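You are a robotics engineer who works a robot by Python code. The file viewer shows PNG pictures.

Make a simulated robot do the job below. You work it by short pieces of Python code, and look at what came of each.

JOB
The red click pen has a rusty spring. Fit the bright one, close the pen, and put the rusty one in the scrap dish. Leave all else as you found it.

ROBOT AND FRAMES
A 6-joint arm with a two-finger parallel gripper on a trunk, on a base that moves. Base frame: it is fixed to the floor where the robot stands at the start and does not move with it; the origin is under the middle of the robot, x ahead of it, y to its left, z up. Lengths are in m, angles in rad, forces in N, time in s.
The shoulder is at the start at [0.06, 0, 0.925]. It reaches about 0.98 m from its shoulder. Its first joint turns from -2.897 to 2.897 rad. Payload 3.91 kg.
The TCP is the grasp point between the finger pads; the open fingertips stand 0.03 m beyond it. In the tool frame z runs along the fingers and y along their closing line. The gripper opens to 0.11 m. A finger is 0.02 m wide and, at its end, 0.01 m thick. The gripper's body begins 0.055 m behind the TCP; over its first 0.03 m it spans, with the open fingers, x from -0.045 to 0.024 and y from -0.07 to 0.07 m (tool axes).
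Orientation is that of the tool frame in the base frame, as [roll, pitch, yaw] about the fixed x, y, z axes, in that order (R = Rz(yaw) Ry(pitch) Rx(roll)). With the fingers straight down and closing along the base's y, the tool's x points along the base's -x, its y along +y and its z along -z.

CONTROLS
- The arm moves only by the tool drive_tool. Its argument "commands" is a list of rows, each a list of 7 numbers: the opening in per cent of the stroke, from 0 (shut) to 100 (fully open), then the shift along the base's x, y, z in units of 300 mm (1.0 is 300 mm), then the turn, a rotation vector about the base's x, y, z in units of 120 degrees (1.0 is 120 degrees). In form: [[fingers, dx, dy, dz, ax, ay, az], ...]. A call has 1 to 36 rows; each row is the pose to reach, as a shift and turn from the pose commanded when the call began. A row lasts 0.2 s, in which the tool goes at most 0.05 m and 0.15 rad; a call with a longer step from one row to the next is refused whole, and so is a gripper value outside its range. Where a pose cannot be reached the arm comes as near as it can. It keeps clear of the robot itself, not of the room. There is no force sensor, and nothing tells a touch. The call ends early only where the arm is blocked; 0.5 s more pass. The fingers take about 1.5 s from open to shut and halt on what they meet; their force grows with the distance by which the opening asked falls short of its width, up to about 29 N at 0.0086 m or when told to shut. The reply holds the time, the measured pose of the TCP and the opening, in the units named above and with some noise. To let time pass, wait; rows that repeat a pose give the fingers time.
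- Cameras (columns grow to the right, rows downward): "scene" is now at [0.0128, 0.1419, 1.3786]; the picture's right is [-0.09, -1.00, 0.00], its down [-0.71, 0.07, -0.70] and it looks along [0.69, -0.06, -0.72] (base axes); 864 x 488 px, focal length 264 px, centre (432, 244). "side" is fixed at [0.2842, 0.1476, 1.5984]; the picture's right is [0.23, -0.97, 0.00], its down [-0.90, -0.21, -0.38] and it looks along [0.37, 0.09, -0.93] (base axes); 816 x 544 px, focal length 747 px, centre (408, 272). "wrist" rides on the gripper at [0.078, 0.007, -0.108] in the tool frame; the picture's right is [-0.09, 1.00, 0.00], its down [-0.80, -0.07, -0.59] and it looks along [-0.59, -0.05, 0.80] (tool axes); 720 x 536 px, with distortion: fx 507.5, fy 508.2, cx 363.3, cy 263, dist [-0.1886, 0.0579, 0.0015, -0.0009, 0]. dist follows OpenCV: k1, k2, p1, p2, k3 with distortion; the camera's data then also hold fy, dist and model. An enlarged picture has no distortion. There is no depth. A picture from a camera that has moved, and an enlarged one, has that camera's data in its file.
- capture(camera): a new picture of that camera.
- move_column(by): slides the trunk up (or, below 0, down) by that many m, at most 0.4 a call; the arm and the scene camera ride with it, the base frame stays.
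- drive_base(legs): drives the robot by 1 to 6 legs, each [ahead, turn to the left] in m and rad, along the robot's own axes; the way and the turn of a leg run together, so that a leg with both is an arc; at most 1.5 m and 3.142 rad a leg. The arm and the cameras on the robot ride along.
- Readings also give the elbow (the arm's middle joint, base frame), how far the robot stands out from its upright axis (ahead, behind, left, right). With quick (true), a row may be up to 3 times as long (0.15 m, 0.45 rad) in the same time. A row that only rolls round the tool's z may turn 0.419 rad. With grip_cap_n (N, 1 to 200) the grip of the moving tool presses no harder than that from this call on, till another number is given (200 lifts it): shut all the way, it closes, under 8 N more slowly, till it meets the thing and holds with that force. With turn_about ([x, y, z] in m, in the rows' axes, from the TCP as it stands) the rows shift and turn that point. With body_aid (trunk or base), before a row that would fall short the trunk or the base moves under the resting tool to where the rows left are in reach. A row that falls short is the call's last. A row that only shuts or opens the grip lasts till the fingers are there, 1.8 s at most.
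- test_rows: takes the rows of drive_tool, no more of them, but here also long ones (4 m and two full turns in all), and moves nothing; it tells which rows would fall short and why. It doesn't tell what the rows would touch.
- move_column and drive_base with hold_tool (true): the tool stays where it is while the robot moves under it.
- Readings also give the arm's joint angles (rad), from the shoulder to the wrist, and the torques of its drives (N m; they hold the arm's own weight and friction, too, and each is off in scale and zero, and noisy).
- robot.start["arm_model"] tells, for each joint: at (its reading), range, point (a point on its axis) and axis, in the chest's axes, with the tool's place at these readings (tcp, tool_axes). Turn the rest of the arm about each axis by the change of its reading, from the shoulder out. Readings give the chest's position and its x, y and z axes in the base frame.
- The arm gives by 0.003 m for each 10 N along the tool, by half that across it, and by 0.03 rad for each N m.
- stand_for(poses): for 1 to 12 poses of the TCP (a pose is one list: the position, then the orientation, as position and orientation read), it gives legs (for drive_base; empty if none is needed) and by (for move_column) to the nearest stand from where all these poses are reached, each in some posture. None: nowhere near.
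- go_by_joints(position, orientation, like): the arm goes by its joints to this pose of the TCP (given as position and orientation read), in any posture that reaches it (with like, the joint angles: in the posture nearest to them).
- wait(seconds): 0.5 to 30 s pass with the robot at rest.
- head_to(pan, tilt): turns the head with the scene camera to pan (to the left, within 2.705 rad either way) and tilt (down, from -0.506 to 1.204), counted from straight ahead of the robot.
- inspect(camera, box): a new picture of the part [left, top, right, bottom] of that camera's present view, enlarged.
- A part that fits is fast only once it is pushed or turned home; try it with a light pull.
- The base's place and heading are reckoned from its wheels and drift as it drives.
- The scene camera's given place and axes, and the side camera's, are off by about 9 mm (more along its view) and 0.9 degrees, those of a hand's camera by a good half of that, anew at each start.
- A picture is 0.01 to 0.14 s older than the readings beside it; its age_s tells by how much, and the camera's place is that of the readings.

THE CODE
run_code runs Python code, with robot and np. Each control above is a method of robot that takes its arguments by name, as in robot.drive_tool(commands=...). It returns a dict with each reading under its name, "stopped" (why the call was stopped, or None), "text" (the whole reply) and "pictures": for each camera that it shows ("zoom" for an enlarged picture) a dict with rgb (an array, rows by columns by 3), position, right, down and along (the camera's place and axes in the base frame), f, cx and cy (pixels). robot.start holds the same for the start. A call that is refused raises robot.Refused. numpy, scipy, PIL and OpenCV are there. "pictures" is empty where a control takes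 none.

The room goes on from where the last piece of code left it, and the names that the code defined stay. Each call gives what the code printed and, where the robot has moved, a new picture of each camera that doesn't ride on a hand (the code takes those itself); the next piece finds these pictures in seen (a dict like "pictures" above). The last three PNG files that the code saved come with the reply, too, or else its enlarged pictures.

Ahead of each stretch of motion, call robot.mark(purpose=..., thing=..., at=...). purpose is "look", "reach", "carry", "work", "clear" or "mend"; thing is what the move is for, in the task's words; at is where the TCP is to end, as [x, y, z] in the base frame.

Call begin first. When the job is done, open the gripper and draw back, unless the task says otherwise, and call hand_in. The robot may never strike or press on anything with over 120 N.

Request:
begin()

```text
The code runs in /workdir/runs/start0.
time: 0.0
position: [0.3264, 0.3431, 0.9358]
orientation: [-3.141, 0.0, -3.14]
width: 0.1099
joint angles: [-0.911, 0.169, 0.0, 1.981, 0.0, 0.99, 0.911]
joint torques: [0.63, -13.0, -0.01, -7.66, 0.07, 0.06, 0.05]
elbow: [0.1248, 0.0826, 1.3138]
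trunk travel left (down, up): [-0.35, 0.26]
robot x, y, heading: [-0.0011, 0.0023, 0.0]
stands out: [0.384, 0.26, 0.414, 0.263]
chest position: [0.0017, -0.001, 0.9261]
chest axes: [[1.0, -0.0001, 0.0], [0.0001, 1.0, -0.0001], [0.0, 0.0001, 1.0]]
head pan, tilt: [-0.093, 0.799]
at 0 s; pictures: scene, side
```

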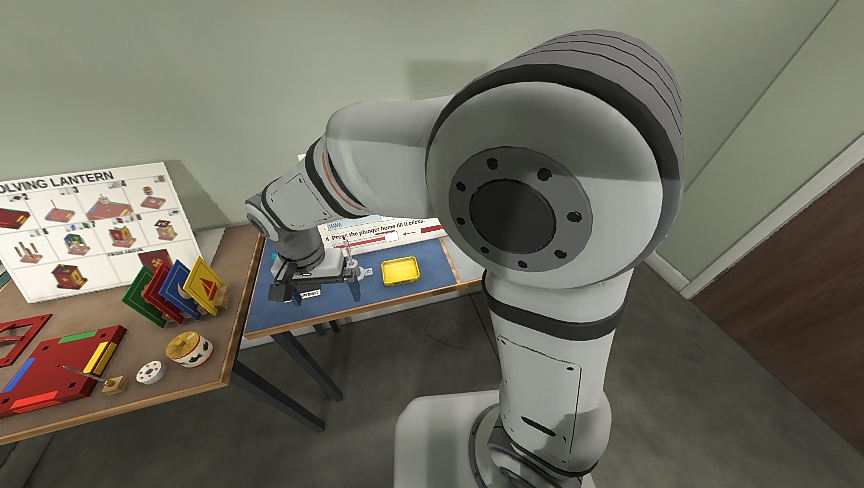

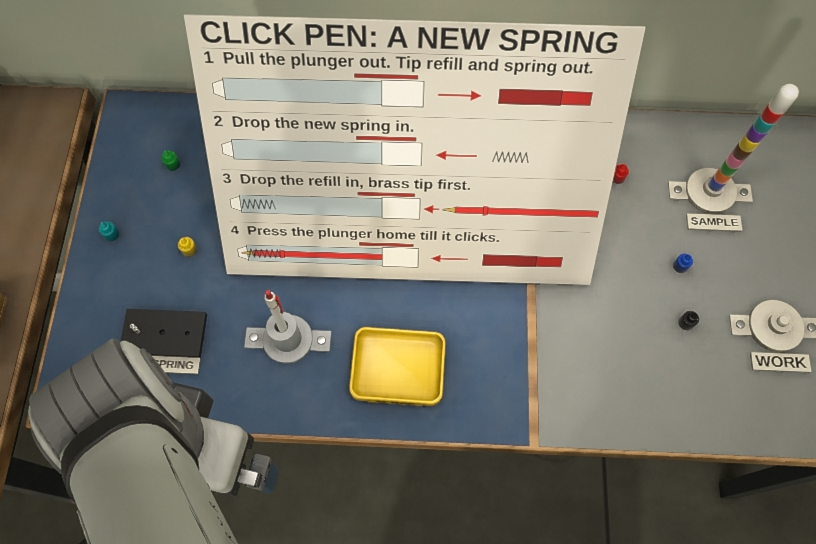

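```python
import numpy as np, cv2
from PIL import Image
print(robot.start.keys())
print(robot.start['arm_model'])
def save(p,name):
    Image.fromarray(p['rgb']).save(name)
r=robot.inspect(camera='side',box=[230,270,350,380]); z1=r['pictures']['zoom']; save(z1,'z1.png'); print(r['text']); print({k:v for k,v in z1.items() if k!='rgb'}, z1['rgb'].shape)
r=robot.inspect(camera='side',box=[105,290,225,385]); z2=r['pictures']['zoom']; save(z2,'z2.png')
r=robot.inspect(camera='side',box=[180,10,650,300]); z3=r['pictures']['zoom']; save(z3,'z3.png')
```

```text
dict_keys(['stopped', 'text', 'time', 'position', 'orientation', 'width', 'joint angles', 'joint torques', 'elbow', 'trunk travel left (down, up)', 'robot x, y, heading', 'stands out', 'chest position', 'chest axes', 'head pan, tilt', 'pictures', 'arm_model'])
{'at': [-0.91071, 0.17017, 0.0, 1.98147, 0.00017, 0.9896, 0.91071], 'range': [[-2.86234, 2.86234], [-1.46608, 2.05949], [0.0, 0.0], [0.03491, 2.56563], [-2.86234, 2.86234], [-2.00713, 2.00713], [-3.00197, 3.00197]], 'point': [[0.06, 0.0, -0.1598], [0.06, -0.0001, 0.0002], [0.0724, 0.016, 0.1184], [0.1243, 0.0829, 0.388], [0.1977, 0.1774, 0.3546], [0.3267, 0.3436, 0.2166], [0.3267, 0.3436, 0.1466]], 'axis': [[0.0, 0.0001, -1.0], [-0.79, 0.6131, 0.0], [0.0, 0.0, 0.0], [-0.79, 0.6131, 0.0], [0.5126, 0.6605, -0.5486], [-0.7899, 0.6132, 0.0001], [0.0002, 0.0005, -1.0]], 'slides': [False, False, False, False, False, False, False], 'tcp': [0.3267, 0.3437, 0.0116], 'tool_axes': [[-1.0, 0.0, -0.0002], [0.0, 1.0, 0.0005], [0.0002, 0.0005, -1.0]]}
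4.95 times; it has an f, cx and cy of its own
{'position': array([0.2842, 0.1476, 1.5984]), 'right': array([ 0.2314, -0.9728,  0.    ]), 'down': array([-0.9009, -0.2143, -0.3774]), 'along': array([ 0.3672,  0.0873, -0.926 ]), 'f': 3695.8, 'cx': 991.6, 'cy': 9.9, 'age_s': 0.071} (544, 816, 3)
at 0 s; pictures: z1.png, z2.png, z3.png
```

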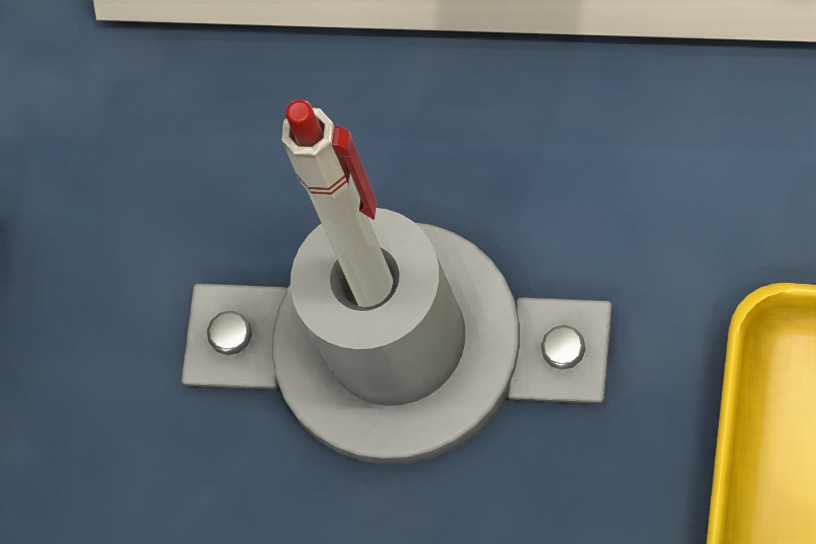

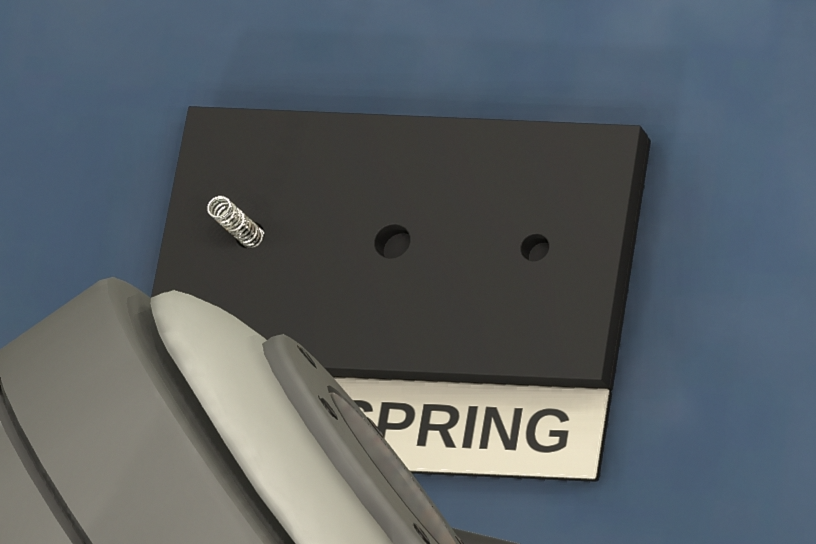

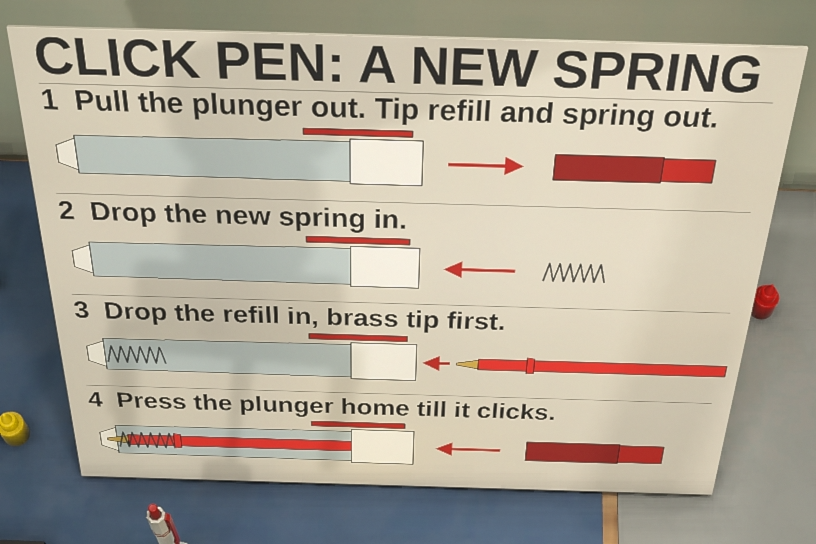

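```python
r=robot.inspect(camera='scene',box=[300,220,440,310]); z4=r['pictures']['zoom']; save(z4,'z1.png'); print(r['text'])
r=robot.inspect(camera='side',box=[240,280,320,350]); z5=r['pictures']['zoom']; save(z5,'z2.png'); print(r['text'])
r=robot.capture(camera='wrist'); w0=r['pictures']['wrist']; save(w0,'z3.png'); print(r['text']); print({k:v for k,v in w0.items() if k!='rgb'})
for c in ('scene','side'): print({k:v for k,v in robot.start['pictures'][c].items() if k!='rgb'})
```

```text
5.42 times; it has an f, cx and cy of its own
7.77 times; it has an f, cx and cy of its own
taken
{'position': array([0.2492, 0.3511, 1.0445]), 'right': array([8.89e-02, 9.96e-01, 8.00e-04]), 'down': array([ 0.801 , -0.072 ,  0.5944]), 'along': array([ 0.5921, -0.0522, -0.8042]), 'f': 507.5, 'cx': 363.3, 'cy': 263.0, 'fy': 508.2, 'dist': array([-0.1886,  0.0579,  0.0015, -0.0009,  0.    ]), 'model': 'radial', 'age_s': 0.047}
{'position': array([0.0128, 0.1419, 1.3786]), 'right': array([-9.220e-02, -9.957e-01,  1.000e-04]), 'down': array([-0.7138,  0.066 , -0.6972]), 'along': array([ 0.6942, -0.0643, -0.7169]), 'f': 263.9, 'cx': 432.0, 'cy': 244.0, 'age_s': 0.018}
{'position': array([0.2842, 0.1476, 1.5984]), 'right': array([ 0.2314, -0.9728,  0.    ]), 'down': array([-0.9009, -0.2143, -0.3774]), 'along': array([ 0.3672,  0.0873, -0.926 ]), 'f': 747.3, 'cx': 408.0, 'cy': 272.0, 'age_s': 0.071}
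at 0 s; pictures: z1.png, z2.png, z3.png
```

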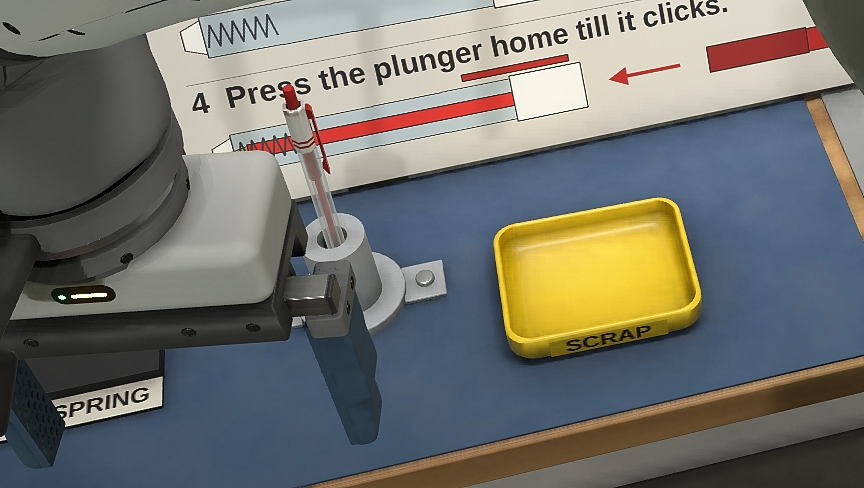

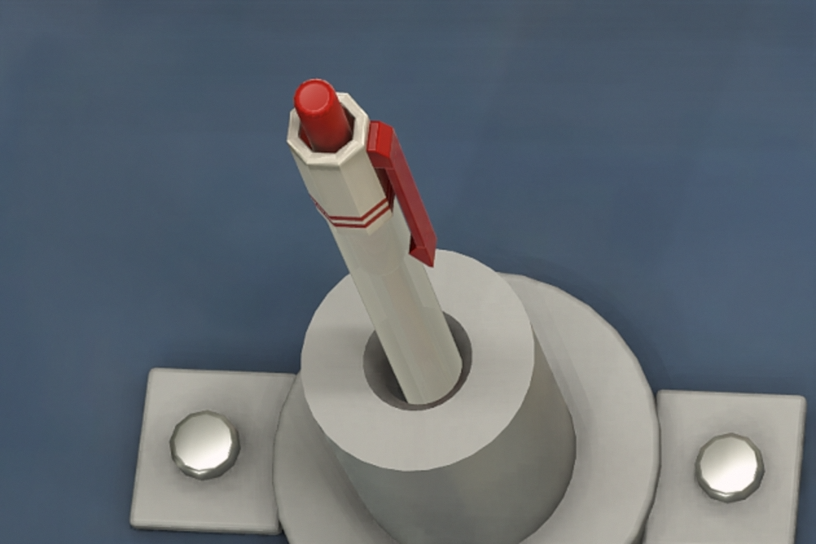

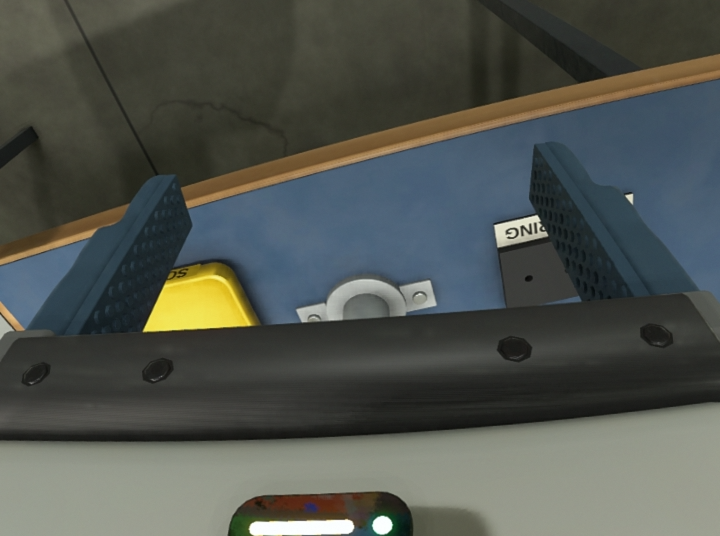

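```python
from scipy.spatial.transform import Rotation as Rot
def ray(p,u,v):
    if p.get('dist') is not None:
        K=np.array([[p['f'],0,p['cx']],[0,p.get('fy',p['f']),p['cy']],[0,0,1.]])
        x,y=cv2.undistortPointsIter(np.array([[[u,v]]],float),K,np.array(p['dist']),None,None,(3,50,1e-10))[0,0]
    else:
        x=(u-p['cx'])/p['f']; y=(v-p['cy'])/p.get('fy',p['f'])
    d=np.array(p['along'])+x*np.array(p['right'])+y*np.array(p['down'])
    return np.array(p['position']),d/np.linalg.norm(d)
def tri(*obs):
    A=np.zeros((3,3));b=np.zeros(3);rs=[ray(*o) for o in obs]
    for o,d in rs:
        M=np.eye(3)-np.outer(d,d);A+=M;b+=M@o
    X=np.linalg.solve(A,b)
    return X,[round(float(np.linalg.norm(np.cross(X-o,d))),4) for o,d in rs]
def onz(p,u,v,z):
    o,d=ray(p,u,v);return o+d*(z-o[2])/d[2]
def proj(p,X):
    q=np.array(X)-np.array(p['position']);x=q@p['right'];y=q@p['down'];z=q@p['along']
    x/=z;y/=z
    if p.get('dist') is not None:
        k1,k2,p1,p2,k3=p['dist'];r2=x*x+y*y;s=1+k1*r2+k2*r2*r2+k3*r2**3
        x,y=x*s+2*p1*x*y+p2*(r2+2*x*x),y*s+p1*(r2+2*y*y)+2*p2*x*y
    return np.array([p['cx']+p['f']*x,p['cy']+p.get('fy',p['f'])*y])
np.set_printoptions(precision=4,suppress=True,linewidth=160)
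print('top',tri((z5,315,97),(z4,288,88)))
print('holder top',tri((z5,417,360),(z4,333,235)))
print('rbolt',tri((z5,729,466),(z4,425,277)),tri((z5,729,466),(w0,315,319)),tri((z5,729,466),(z4,425,277),(w0,315,319)))
print('lbolt',tri((z5,205,443),(w0,419,297)))
print('hole3',tri((z2,535,247),(w0,528,278)))
print('label corner',tri((z2,598,480),(z4,163,406)),tri((z2,598,480),(w0,494,224)))
S0=robot.start['pictures']['side']
print('strip/board',tri((S0,528,284),(z4,806,97)))
r=robot.inspect(camera='scene',box=[325,230,375,290]); z6=r['pictures']['zoom']; save(z6,'z1.png'); print(r['text'])
r=robot.inspect(camera='side',box=[335,310,465,420]); z7=r['pictures']['zoom']; save(z7,'z2.png'); print(r['text'])
r=robot.inspect(camera='wrist',box=[270,200,600,340]); z8=r['pictures']['zoom']; save(z8,'z3.png'); print(r['text'])
```

```text
top (array([0.5   , 0.3269, 0.925 ]), [0.01, 0.01])
holder top (array([0.4982, 0.3292, 0.823 ]), [0.0108, 0.0108])
rbolt (array([0.5063, 0.2918, 0.7742]), [0.0107, 0.0107]) (array([0.5035, 0.2981, 0.7703]), [0.0061, 0.0061]) (array([0.5084, 0.2928, 0.7656]), [0.0113, 0.0108, 0.0041])
lbolt (array([0.4911, 0.3755, 0.7665]), [0.0058, 0.0058])
hole3 (array([0.4795, 0.4536, 0.7658]), [0.0045, 0.0045])
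label corner (array([0.4372, 0.4164, 0.7724]), [0.0107, 0.0107]) (array([0.4375, 0.4278, 0.7577]), [0.0045, 0.0045])
strip/board (array([0.631 , 0.0723, 0.7675]), [0.0108, 0.0108])
8.13 times; it has an f, cx and cy of its own
4.95 times; it has an f, cx and cy of its own
2.10 times; it has an f, cx and cy of its own
at 0 s; pictures: z1.png, z2.png, z3.png
```

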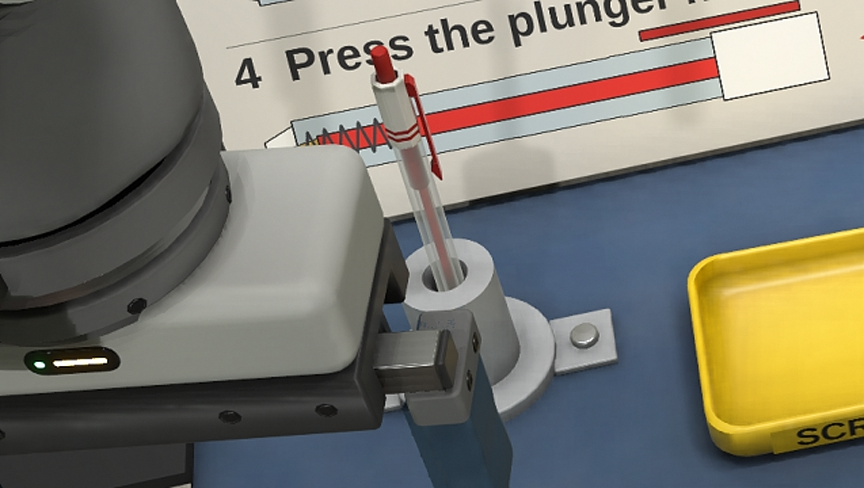

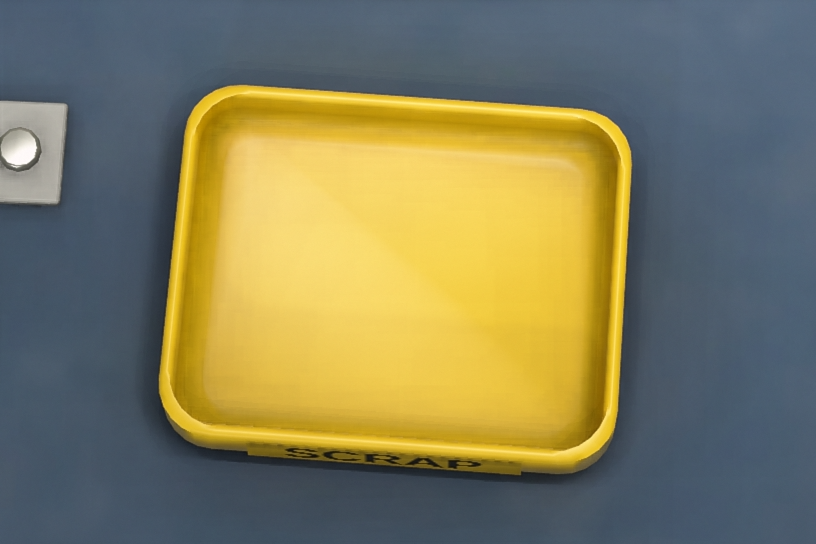

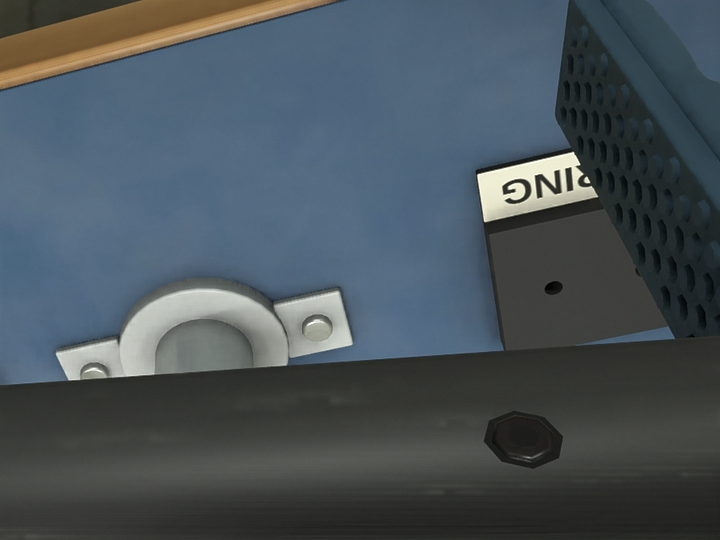

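```python
for i in range(4):
    r=robot.capture(camera='wrist'); p=r['pictures']['wrist']; print(list(r.keys()),p['position'],p['along'],p['right'])
print(robot.start['position'],robot.start['orientation'])
SC0=robot.start['pictures']['scene']
print('board TL',tri((S0,184,15),(SC0,299,156)))
for nm,(u,v) in dict(bl=(227,273),br=(590,284),edgeL=(255,436),edgeM=(528,447),edgeR=(815,459),dish=(398,366),strip=(533,300)).items(): print(nm,onz(S0,u,v,0.76))
r=robot.inspect(camera='side',box=[170,400,300,510]); g1=r['pictures']['zoom']; save(g1,'z1.png'); print(r['text'])
r=robot.inspect(camera='scene',box=[255,235,385,315]); g2=r['pictures']['zoom']; save(g2,'z2.png'); print(r['text'])
r=robot.inspect(camera='side',box=[115,310,175,350]); g3=r['pictures']['zoom']; save(g3,'z3.png'); print(r['text'])
```

```text
['stopped', 'text', 'taken', 'pictures'] [0.2492 0.3511 1.0445] [ 0.5921 -0.0522 -0.8042] [0.0889 0.996  0.0008]
['stopped', 'text', 'taken', 'pictures'] [0.2492 0.3511 1.0445] [ 0.5921 -0.0522 -0.8042] [0.0889 0.996  0.0008]
['stopped', 'text', 'taken', 'pictures'] [0.2492 0.3511 1.0445] [ 0.5921 -0.0522 -0.8042] [0.0889 0.996  0.0008]
['stopped', 'text', 'taken', 'pictures'] [0.2492 0.3511 1.0445] [ 0.5921 -0.0522 -0.8042] [0.0889 0.996  0.0008]
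[0.3264, 0.3431, 0.9358] [-3.141, 0.0, -3.14]
board TL (array([0.713 , 0.4526, 1.0354]), [0.0135, 0.0135])
bl [0.5647 0.4396 0.76  ]
br [0.6522 0.0099 0.76  ]
edgeL [0.3857 0.3466 0.76  ]
edgeM [0.444  0.0492 0.76  ]
edgeR [ 0.5042 -0.26    0.76  ]
dish [0.5002 0.2108 0.76  ]
strip [0.6161 0.0732 0.76  ]
4.95 times; it has an f, cx and cy of its own
6.10 times; it has an f, cx and cy of its own
13.60 times; it has an f, cx and cy of its own
at 0 s; pictures: z1.png, z2.png, z3.png
```

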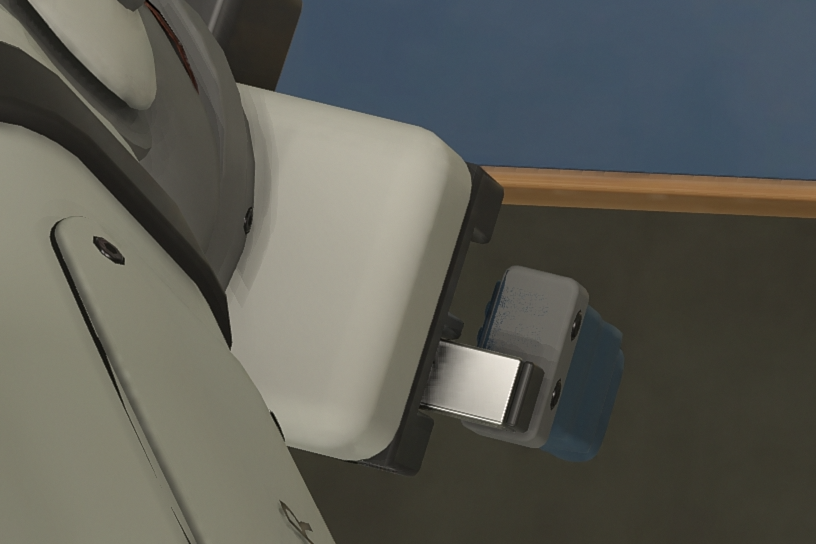

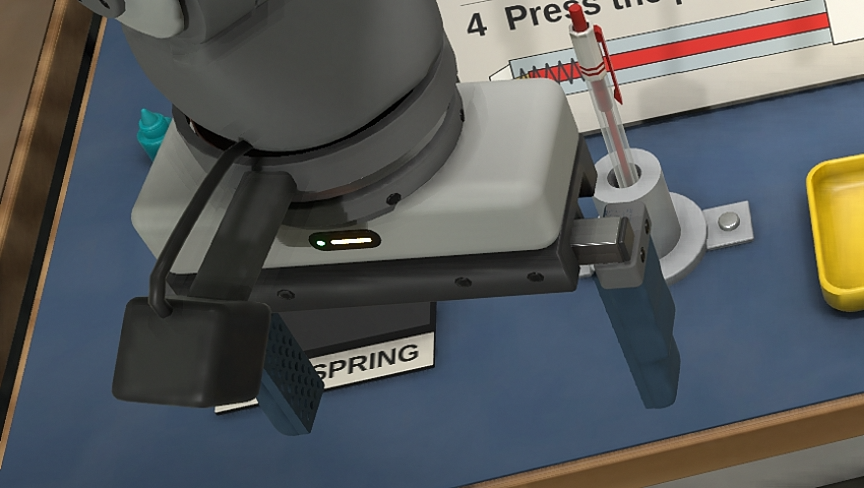

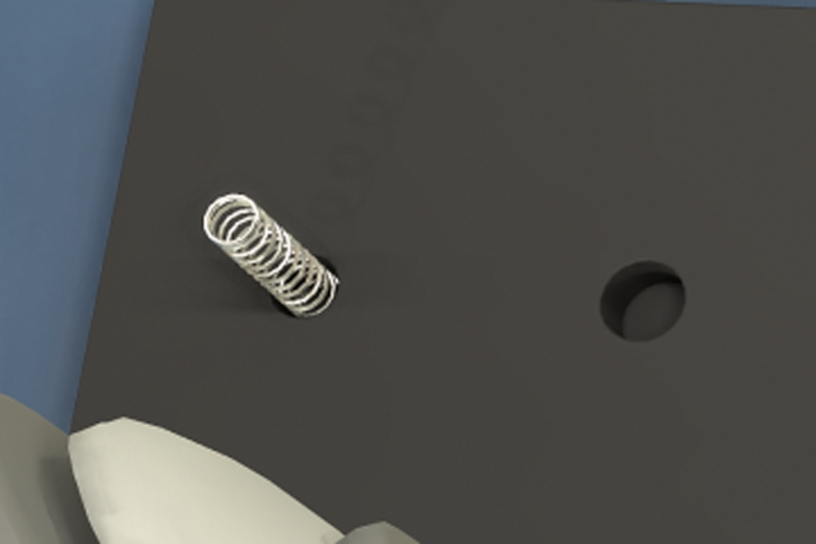

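```python
from scipy.spatial.transform import Slerp
def Rof(o): return Rot.from_euler('xyz',o).as_matrix()
class St: pass
st=St(); st.p=np.array([0.3264,0.3431,0.9358]); st.R=np.diag([-1.,1,-1]); st.g=100.; st.last=robot.start
def rows_for(way,speed=0.035,wspeed=0.12,ease=True):
    # way: list of (p,R,g); one flowing path through the points
    P=[st.p]+[np.array(w[0],float) for w in way]; Rs=[st.R]+[w[1] for w in way]; G=[st.g]+[w[2] for w in way]
    c=[0.]
    for i in range(1,len(P)):
        a=np.linalg.norm(Rot.from_matrix(Rs[i]@Rs[i-1].T).as_rotvec())
        c.append(c[-1]+max(np.linalg.norm(P[i]-P[i-1])/speed,a/wspeed,1e-3))
    c=np.array(c); T=c[-1]
    if ease:
        n=int(np.ceil(T))+ (2 if T>1 else 1)
        w=np.ones(n)
        if n>=3: w[0]=0.5; w[-1]=0.4
        if n>=5: w[-2]=0.8
        s=np.cumsum(w)/w.sum()*T
    else:
        n=max(1,int(np.ceil(T))); s=np.arange(1,n+1)/n*T
    s=np.minimum(s,T)
    sl=Slerp(c,Rot.from_matrix(np.array(Rs)))
    out=[]
    for t in s:
        p=np.array([np.interp(t,c,[q[k] for q in P]) for k in range(3)])
        out.append((p,sl(t).as_matrix(),float(np.interp(t,c,G))))
    return out
def torows(poses):
    return [[float(g)]+list(map(float,(p-st.p)/0.3))+list(map(float,Rot.from_matrix(R@st.R.T).as_rotvec()/np.radians(120))) for p,R,g in poses]
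def report(r):
    st.last=r
    e=np.array(r['position'])-st.p; er=Rot.from_matrix(Rof(r['orientation'])@st.R.T).as_rotvec()
    print('t',r['time'],'pos',r['position'],'err mm',np.round(e*1e3,1),'rot err',np.round(er,4),'w',r['width'],'stopped',r['stopped'])
    print('   q',r['joint angles'],'tau',r['joint torques'],'chest',r['chest position'])
def run(poses,**kw):
    r=None
    for i in range(0,len(poses),36):
        ch=poses[i:i+36]
        r=robot.drive_tool(commands=torows(ch),**kw)
        st.p,st.R,st.g=ch[-1][0].copy(),ch[-1][1].copy(),ch[-1][2]
        report(r)
        if r['stopped']: print(r['text']); break
    return r
def go(way,speed=0.035,wspeed=0.12,ease=True,**kw): return run(rows_for(way,speed,wspeed,ease),**kw)
def grip(g,**kw): return run([(st.p.copy(),st.R.copy(),g)],**kw)
DB={}
def snap(name,cam='wrist',box=None,file=None):
    if box is None: p=robot.capture(camera=cam)['pictures'][cam]
    else: p=robot.inspect(camera=cam,box=[int(round(b)) for b in box])['pictures']['zoom']
    p=dict(p); p['cam']=cam; p['tp']=np.array(st.last['position']); p['tR']=Rof(st.last['orientation']); p['w']=st.last['width']; p['cp']=st.p.copy(); p['cR']=st.R.copy(); p['q']=np.array(st.last['joint angles']); p['chest']=np.array(st.last['chest position'])
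    DB[name]=p
    if file: save(p,file)
    return p
for nm,p,c in (('w0',w0,'wrist'),('z8',z8,'wrist'),('z1',z1,'side'),('z2',z2,'side'),('z3',z3,'side'),('z5',z5,'side'),('z7',z7,'side'),('g1',g1,'side'),('g3',g3,'side'),('S0',S0,'side'),('z4',z4,'scene'),('z6',z6,'scene'),('g2',g2,'scene'),('SC0',SC0,'scene')):
    p=dict(p); p['cam']=c; p['tp']=np.array(robot.start['position']); p['tR']=Rof(robot.start['orientation']); p['w']=0.1099; p['cp']=st.p.copy(); p['cR']=st.R.copy(); DB[nm]=p
snap('f0L',box=[110,150,230,240]); snap('f0R',box=[490,120,610,210])
RD=np.diag([-1.,1,-1])
robot.mark(purpose='reach',thing='plunger of the red pen',at=[0.5,0.33,0.945])
r=go([((0.37,0.341,0.985),RD,65),((0.44,0.337,1.0),RD,30)])
print(r['text'])
snap('wA',file='z1.png')
save(DB['f0L'],'z2.png'); save(DB['f0R'],'z3.png')
```

```text
t 1.7 pos [0.4405, 0.3381, 1.0003] err mm [0.5 1.1 0.3] rot err [0.0026 0.004  0.0016] w 0.0329 stopped None
   q [-0.724, 0.283, 0.0, 1.641, 0.005, 1.216, 0.721] tau [0.25, -15.75, -0.13, -8.13, -0.01, -0.03, 0.07] chest [0.0017, -0.0011, 0.9262]
time: 1.7
position: [0.4405, 0.3381, 1.0003]
orientation: [3.139, -0.004, -3.14]
width: 0.0329
joint angles: [-0.724, 0.283, 0.0, 1.641, 0.005, 1.216, 0.721]
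joint torques: [0.25, -15.75, -0.13, -8.13, -0.01, -0.03, 0.07]
elbow: [0.1714, 0.0976, 1.2963]
joints allow a turn about the tool's z of: [2.269, -3.665]
trunk travel left (down, up): [-0.35, 0.26]
robot x, y, heading: [-0.0011, 0.0023, 0.0]
stands out: [0.496, 0.26, 0.393, 0.263]
chest position: [0.0017, -0.0011, 0.9262]
chest axes: [[1.0, -0.0001, -0.0001], [0.0001, 1.0, 0.0], [0.0001, 0.0, 1.0]]
head pan, tilt: [-0.093, 0.799]
at 2 s; pictures: scene, side, z1.png, z2.png, z3.png
```

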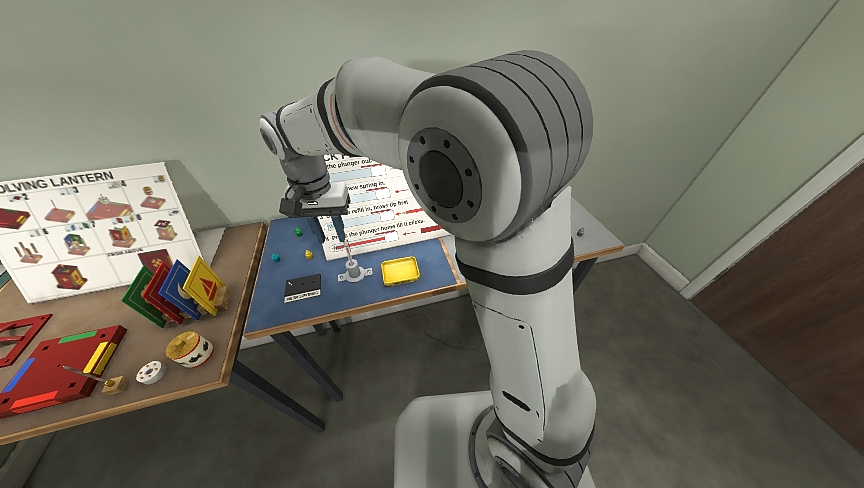

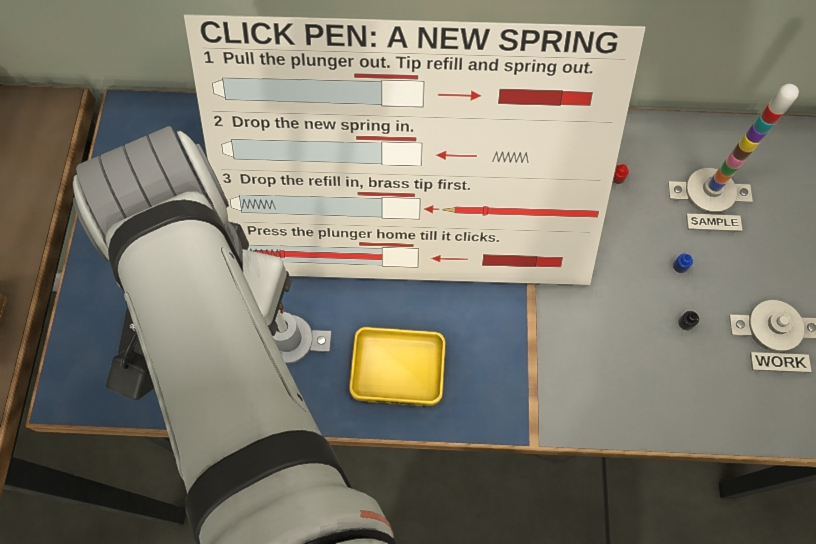

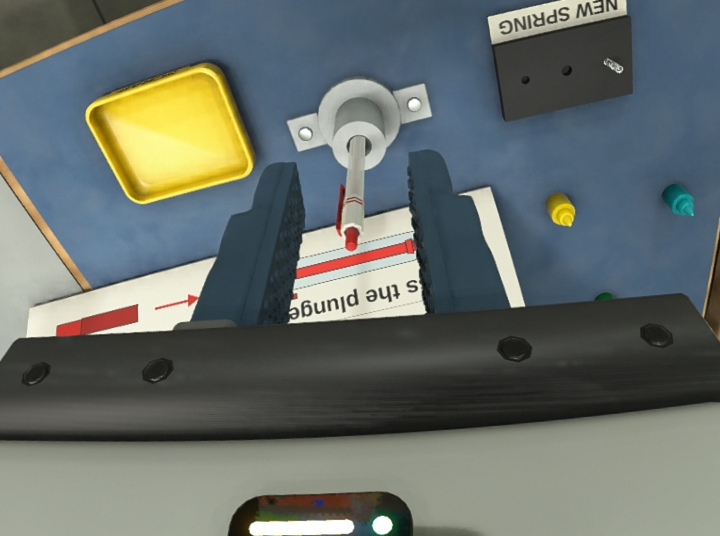

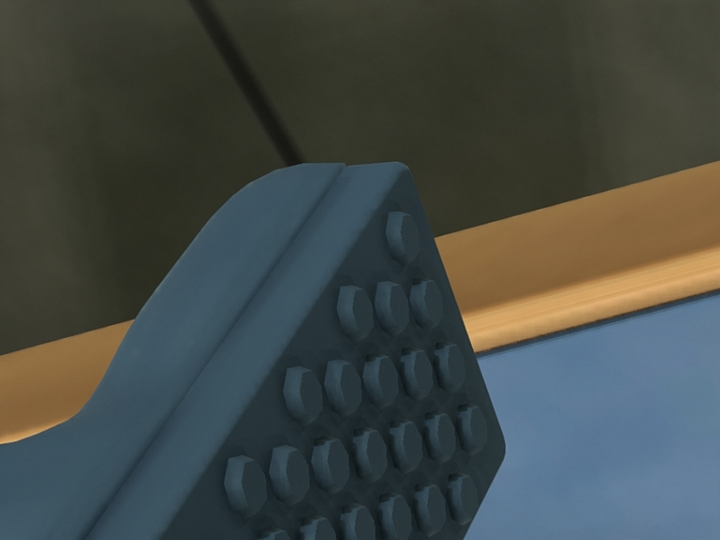

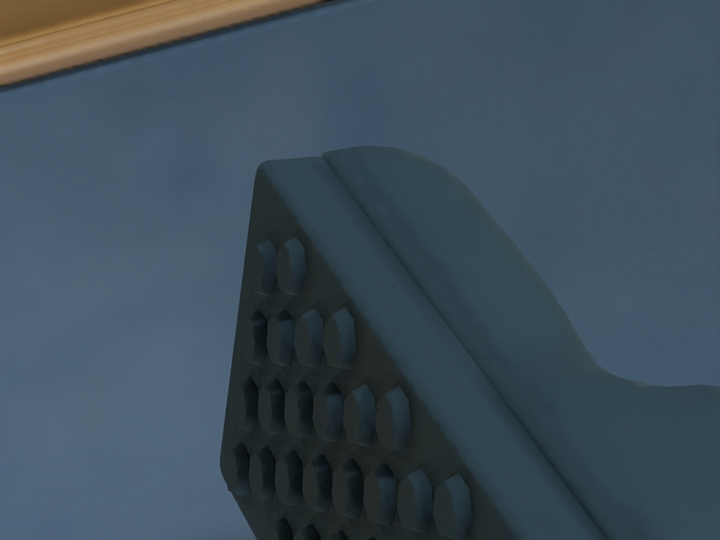

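```python
snap('A_pen',box=[290,160,410,255],file='z1.png')
snap('A_hold',box=[280,70,440,190],file='z2.png')
snap('A_blk',box=[480,0,645,125],file='z3.png')
snap('A_f',box=[250,130,460,290])
snap('A_sc',cam='scene',box=[275,215,425,305])
```

```text
at 2 s; pictures: z1.png, z2.png, z3.png
```

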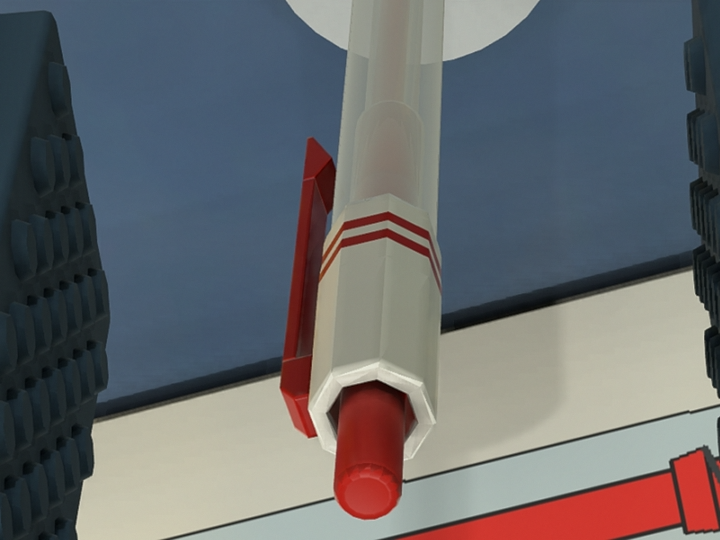

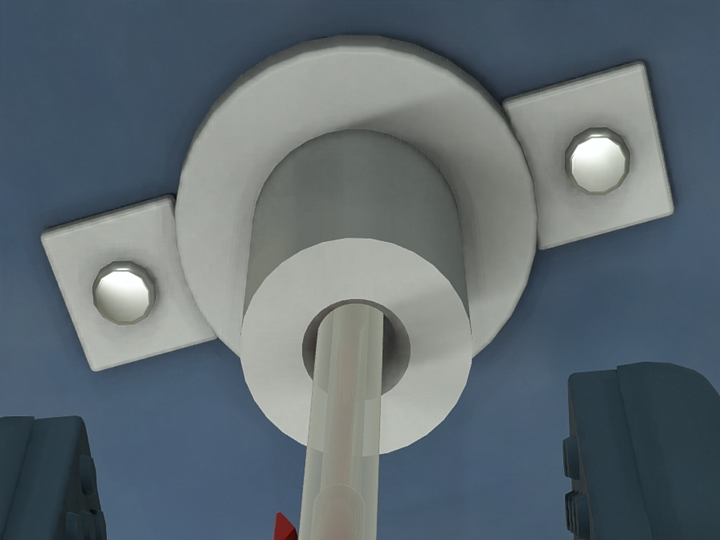

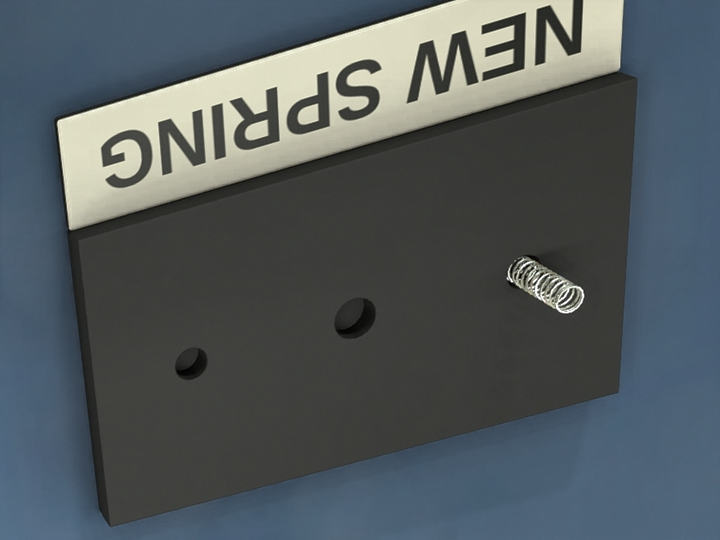

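```python
save(DB['A_f'],'z1.png'); save(DB['A_sc'],'z2.png')
snap('A_dish',box=[70,50,270,210],file='z3.png')
```

```text
at 2 s; pictures: z1.png, z2.png, z3.png
```

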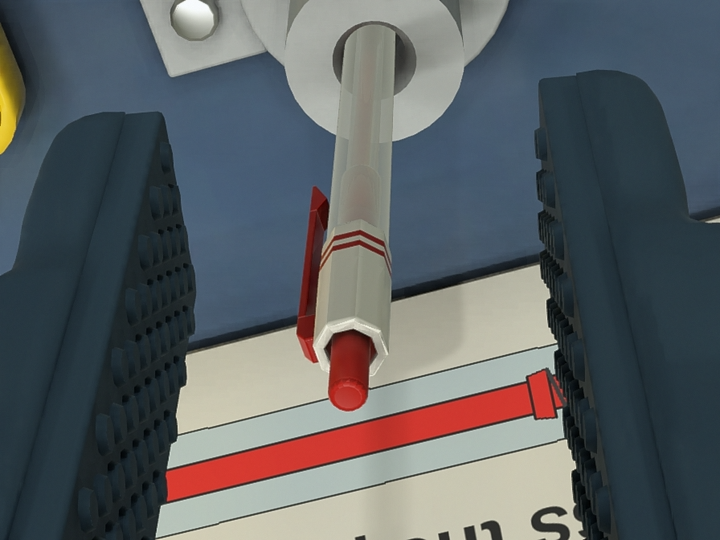

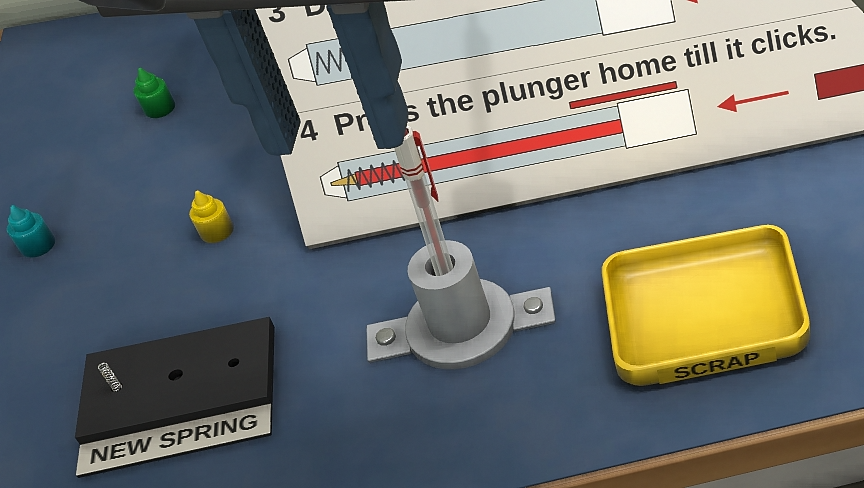

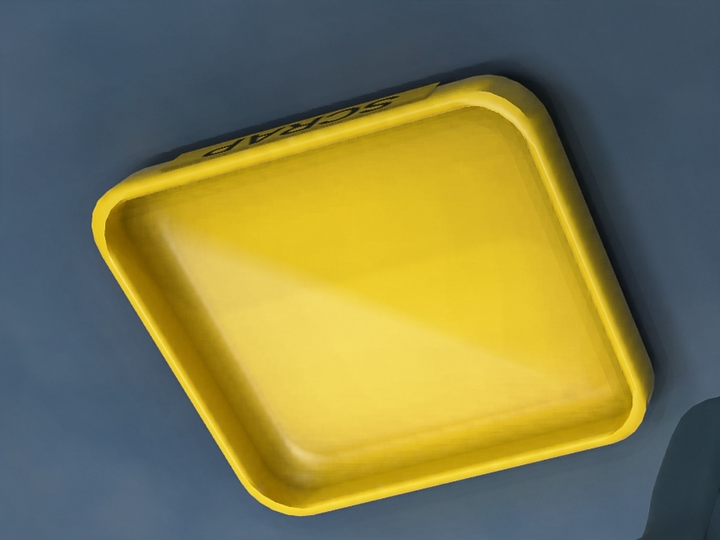

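```python
from scipy.optimize import least_squares
OBS={
'LB':[('z5',205,443),('z8',317,328),('A_hold',598,162),('A_sc',385,336)],
'RB':[('z5',729,466),('A_hold',124,294),('A_sc',533,305)],
'H3':[('z2',535,247),('z8',553.5,288),('A_blk',191,363),('A_sc',233.5,363)],
'H2':[('g3',643,301),('A_blk',354.5,317.5),('A_sc',175.5,375)],
'ST':[('g3',232,219),('A_blk',570,299),('A_sc',103,366)],
'PT':[('z5',315,98),('A_pen',367,494),('z6',378,49)],
'HT':[('z5',417,360),('A_hold',356,347),('A_sc',440,264)],
'LC':[('z2',598,480),('z8',477,172),('A_blk',58,121),('A_sc',270,433)],
'B1':[('z2',603,379),('z8',489,235),('A_blk',78,239)],
'B2':[('z2',640,126),('A_blk',110,526),('A_sc',270,318)],
'B3':[('z2',189,107),('A_blk',619,392),('A_sc',87,354)],
'P1':[('z5',131,526),('z8',341,290),('A_hold',644,62),('A_sc',368,361)],
'P2':[('z5',149,369),('z8',353,344),('A_hold',674,212),('A_sc',367,326)],
'P3':[('z1',604,401),('z8',56,351),('A_hold',41,235),('A_sc',554,321)],
'P4':[('z1',611,302),('A_hold',92,371),('A_sc',551,287)],
}
# tool-fixed features: (pic,u,v,(x,side,z))
TOBS=[('f0L',405,160,(1,-1)),('f0L',507,456,(-1,-1)),('f0R',257,162,(1,1)),('f0R',218,471,(-1,1)),('A_f',163,111,(1,-1)),('A_f',539,79,(1,1))]
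def camR(p): return np.array([p['right'],p['down'],p['along']]).T
def ortho(M):
    U,_,Vt=np.linalg.svd(M); return U@Vt
def vkey(p): return tuple(np.round(p['tp'],5))+tuple(np.round(p['position'],5))
def corr(p,d,nu=None):
    q=dict(p); R=ortho(camR(p)); o=np.array(p['position'])+R@d[:3]; R=R@Rot.from_rotvec(d[3:]).as_matrix()
    if nu is not None:
        Rn=Rot.from_rotvec(nu[3:]).as_matrix(); o=p['tp']+nu[:3]+Rn@(o-p['tp']); R=Rn@R
    q['position']=o; q['right'],q['down'],q['along']=R.T
    return q
CAL={c:np.zeros(6) for c in('wrist','side','scene')}; PTS={}; NU={}; FG=np.array([0.01,0.0,0.03])
def BA(verbose=True,sp=0.0004,sr=0.002):
    global FG
    names=list(OBS); views=sorted({vkey(DB[o[0]]) for n in names for o in OBS[n] if DB[o[0]]['cam']=='wrist'})
    x0=np.concatenate([CAL['wrist'],CAL['side'],CAL['scene'],FG]+[PTS[n] if n in PTS else tri(*[(DB[a],u,v) for a,u,v in OBS[n]])[0] for n in names]+[NU.get(k,np.zeros(6)) for k in views])
    def unpack(x):
        cal=dict(wrist=x[:6],side=x[6:12],scene=x[12:18]); fg=x[18:21]
        pts={n:x[21+3*i:24+3*i] for i,n in enumerate(names)}; k0=21+3*len(names)
        return cal,fg,pts,{k:x[k0+6*i:k0+6*i+6] for i,k in enumerate(views)}
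    def res(x,show=False):
        cal,fg,pts,nu=unpack(x); out=[]; cc={}
        for n in names:
            for a,u,v in OBS[n]:
                p=DB[a]
                if a not in cc: cc[a]=corr(p,cal[p['cam']],nu[vkey(p)] if p['cam']=='wrist' else None)
                e=proj(cc[a],pts[n])-(u,v); out+=list(e/1.5)
                if show and np.abs(e).max()>2.5: print('  res',n,a,np.round(e,1))
        for a,u,v,(sx,sy) in TOBS:
            p=DB[a]; X=p['tp']+p['tR']@np.array([sx*fg[0],sy*(p['w']/2+fg[1]),fg[2]])
            e=proj(corr(p,cal[p['cam']]),X)-(u,v); out+=list(e/4)
            if show: print('  fres',a,np.round(e,1))
        out+=list(cal['wrist']/np.array([.003]*3+[.006]*3))+list(cal['side']/np.array([.006,.006,.009]+[.01]*3))+list(cal['scene']/np.array([.006,.006,.009]+[.01]*3))
        out+=list((fg-[0.01,0,0.03])/[0.0005,0.0007,0.0007])
        for k in views: out+=list(nu[k]/np.array([sp]*3+[sr]*3))
        return np.array(out)
    s=least_squares(res,x0,x_scale=1e-3,loss='soft_l1',f_scale=2.)
    cal,FG,pts,nu=unpack(s.x); CAL.update(cal); PTS.update(pts); NU.update(nu)
    sd=np.sqrt(np.diag(np.linalg.inv(s.jac.T@s.jac)))
    if verbose:
        res(s.x,True); print('cost',s.cost,'n',len(s.fun),len(s.x))
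        for i,c in enumerate(('wrist','side','scene')): print(c,CAL[c],'sd',sd[6*i:6*i+6])
        print('FG',FG)
        for i,n in enumerate(names): print(n,PTS[n],'sd',sd[21+3*i:24+3*i])
        for k in views: print('nu',k[:3],NU[k])
def C(name):
    p=DB[name]; return corr(p,CAL[p['cam']],NU.get(vkey(p)) if p['cam']=='wrist' else None)
BA()
```

```text
fres f0L [-3.8 -2.9]
  fres f0L [-0.6 -1.1]
  fres f0R [-3.  -8.7]
  fres f0R [-2.   1.3]
  fres A_f [20.9 14.7]
  fres A_f [16.7 14.9]
cost 34.73448189522206 n 147 78
wrist [ 0.0019  0.004   0.0006 -0.0022 -0.0024  0.0021] sd [0.0008 0.0008 0.0016 0.0042 0.0046 0.0022]
side [-0.0027  0.0041  0.0066 -0.009   0.0049  0.0035] sd [0.0034 0.0036 0.0038 0.0051 0.0045 0.003 ]
scene [-0.0057  0.0042 -0.0028  0.0014 -0.0145 -0.0018] sd [0.0038 0.0038 0.0041 0.0054 0.0056 0.0042]
FG [0.0099 0.0005 0.03  ]
LB [0.4789 0.3702 0.7849] sd [0.0015 0.0009 0.0026]
RB [0.4926 0.2956 0.7856] sd [0.0016 0.001  0.0027]
H3 [0.4651 0.4426 0.7897] sd [0.0015 0.001  0.0027]
H2 [0.46   0.4703 0.7894] sd [0.0016 0.0013 0.0032]
ST [0.4551 0.4979 0.8069] sd [0.0016 0.0015 0.0032]
PT [0.4871 0.3298 0.9333] sd [0.0016 0.0005 0.0023]
HT [0.4855 0.333  0.8308] sd [0.0015 0.0007 0.0025]
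LC [0.4254 0.4183 0.7824] sd [0.0014 0.0009 0.0026]
B1 [0.4427 0.4212 0.79  ] sd [0.0014 0.0009 0.0026]
B2 [0.4937 0.4311 0.7886] sd [0.0017 0.0012 0.0031]
B3 [0.4769 0.5186 0.79  ] sd [0.0018 0.0017 0.0034]
P1 [0.4652 0.3776 0.7828] sd [0.0015 0.0009 0.0026]
P2 [0.4882 0.3818 0.7834] sd [0.0016 0.0009 0.0026]
P3 [0.4832 0.2838 0.7823] sd [0.0015 0.001  0.0026]
P4 [0.5058 0.2881 0.7835] sd [0.0016 0.001  0.0027]
nu (np.float64(0.3264), np.float64(0.3431), np.float64(0.9358)) [-0.0001 -0.0001  0.     -0.0007  0.0002 -0.0001]
nu (np.float64(0.4405), np.float64(0.3381), np.float64(1.0003)) [ 0.0002  0.0001 -0.      0.001  -0.0002  0.    ]
at 2 s; pictures: none, as the robot has not moved
```

```python
for a in ('w0','f0L','f0R','wA','A_f','A_pen'):
    p=DB[a]; print(a,p['tR'].T@(p['position']-p['tp']),(p['tR'].T@camR(p)).T.ravel(),p['f'],p['cx'],p['cy'],p.get('fy'),p['w'])
def overlay(name,pts,file,lines=(),scale=1):
    p=C(name); im=p['rgb'].copy()
    for X in pts:
        u=proj(p,X); cv2.drawMarker(im,(int(round(u[0])),int(round(u[1]))),(0,255,0),cv2.MARKER_CROSS,9,1)
    for L in lines:
        U=np.array([proj(p,X) for X in L]); cv2.polylines(im,[np.round(U*16).astype(np.int32)],False,(0,255,255),1,cv2.LINE_AA,4)
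    Image.fromarray(im).save(file)
def fingerlines(name):
    p=DB[name]; L=[]
    for sy in(-1,1):
        L.append([p['tp']+p['tR']@np.array([x,sy*(p['w']/2+FG[1]),z]) for x,z in((FG[0],0),(FG[0],FG[2]),(-FG[0],FG[2]),(-FG[0],0))])
    return L
overlay('A_f',[],'z1.png',fingerlines('A_f')); overlay('f0R',[],'z2.png',fingerlines('f0R')); overlay('A_sc',[],'z3.png',fingerlines('A_sc'))
```

```text
w0 [ 0.0772  0.0081 -0.1087] [-0.0905  0.9959 -0.0014 -0.8009 -0.0736 -0.5944 -0.592  -0.0527  0.8042] 507.5 363.3 263.0 508.2 0.1099
f0L [ 0.0772  0.0081 -0.1087] [-0.0905  0.9959 -0.0014 -0.8009 -0.0736 -0.5944 -0.592  -0.0527  0.8042] 2742.3 1449.6 656.7 None 0.1099
f0R [ 0.0772  0.0081 -0.1087] [-0.0905  0.9959 -0.0014 -0.8009 -0.0736 -0.5944 -0.592  -0.0527  0.8042] 2715.4 -688.3 822.0 None 0.1099
wA [ 0.0792  0.0063 -0.1086] [-0.0893  0.9961 -0.0002 -0.8006 -0.0719 -0.5948 -0.5925 -0.0529  0.8038] 507.5 363.3 263.0 508.2 0.0329
A_f [ 0.0792  0.0063 -0.1086] [-0.0893  0.9961 -0.0002 -0.8006 -0.0719 -0.5948 -0.5925 -0.0529  0.8038] 1679.7 388.2 450.0 None 0.0329
A_pen [ 0.0792  0.0063 -0.1086] [-0.0893  0.9961 -0.0002 -0.8006 -0.0719 -0.5948 -0.5925 -0.0529  0.8038] 2850.0 435.7 585.0 None 0.0329
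at 2 s; pictures: z1.png, z2.png, z3.png
```

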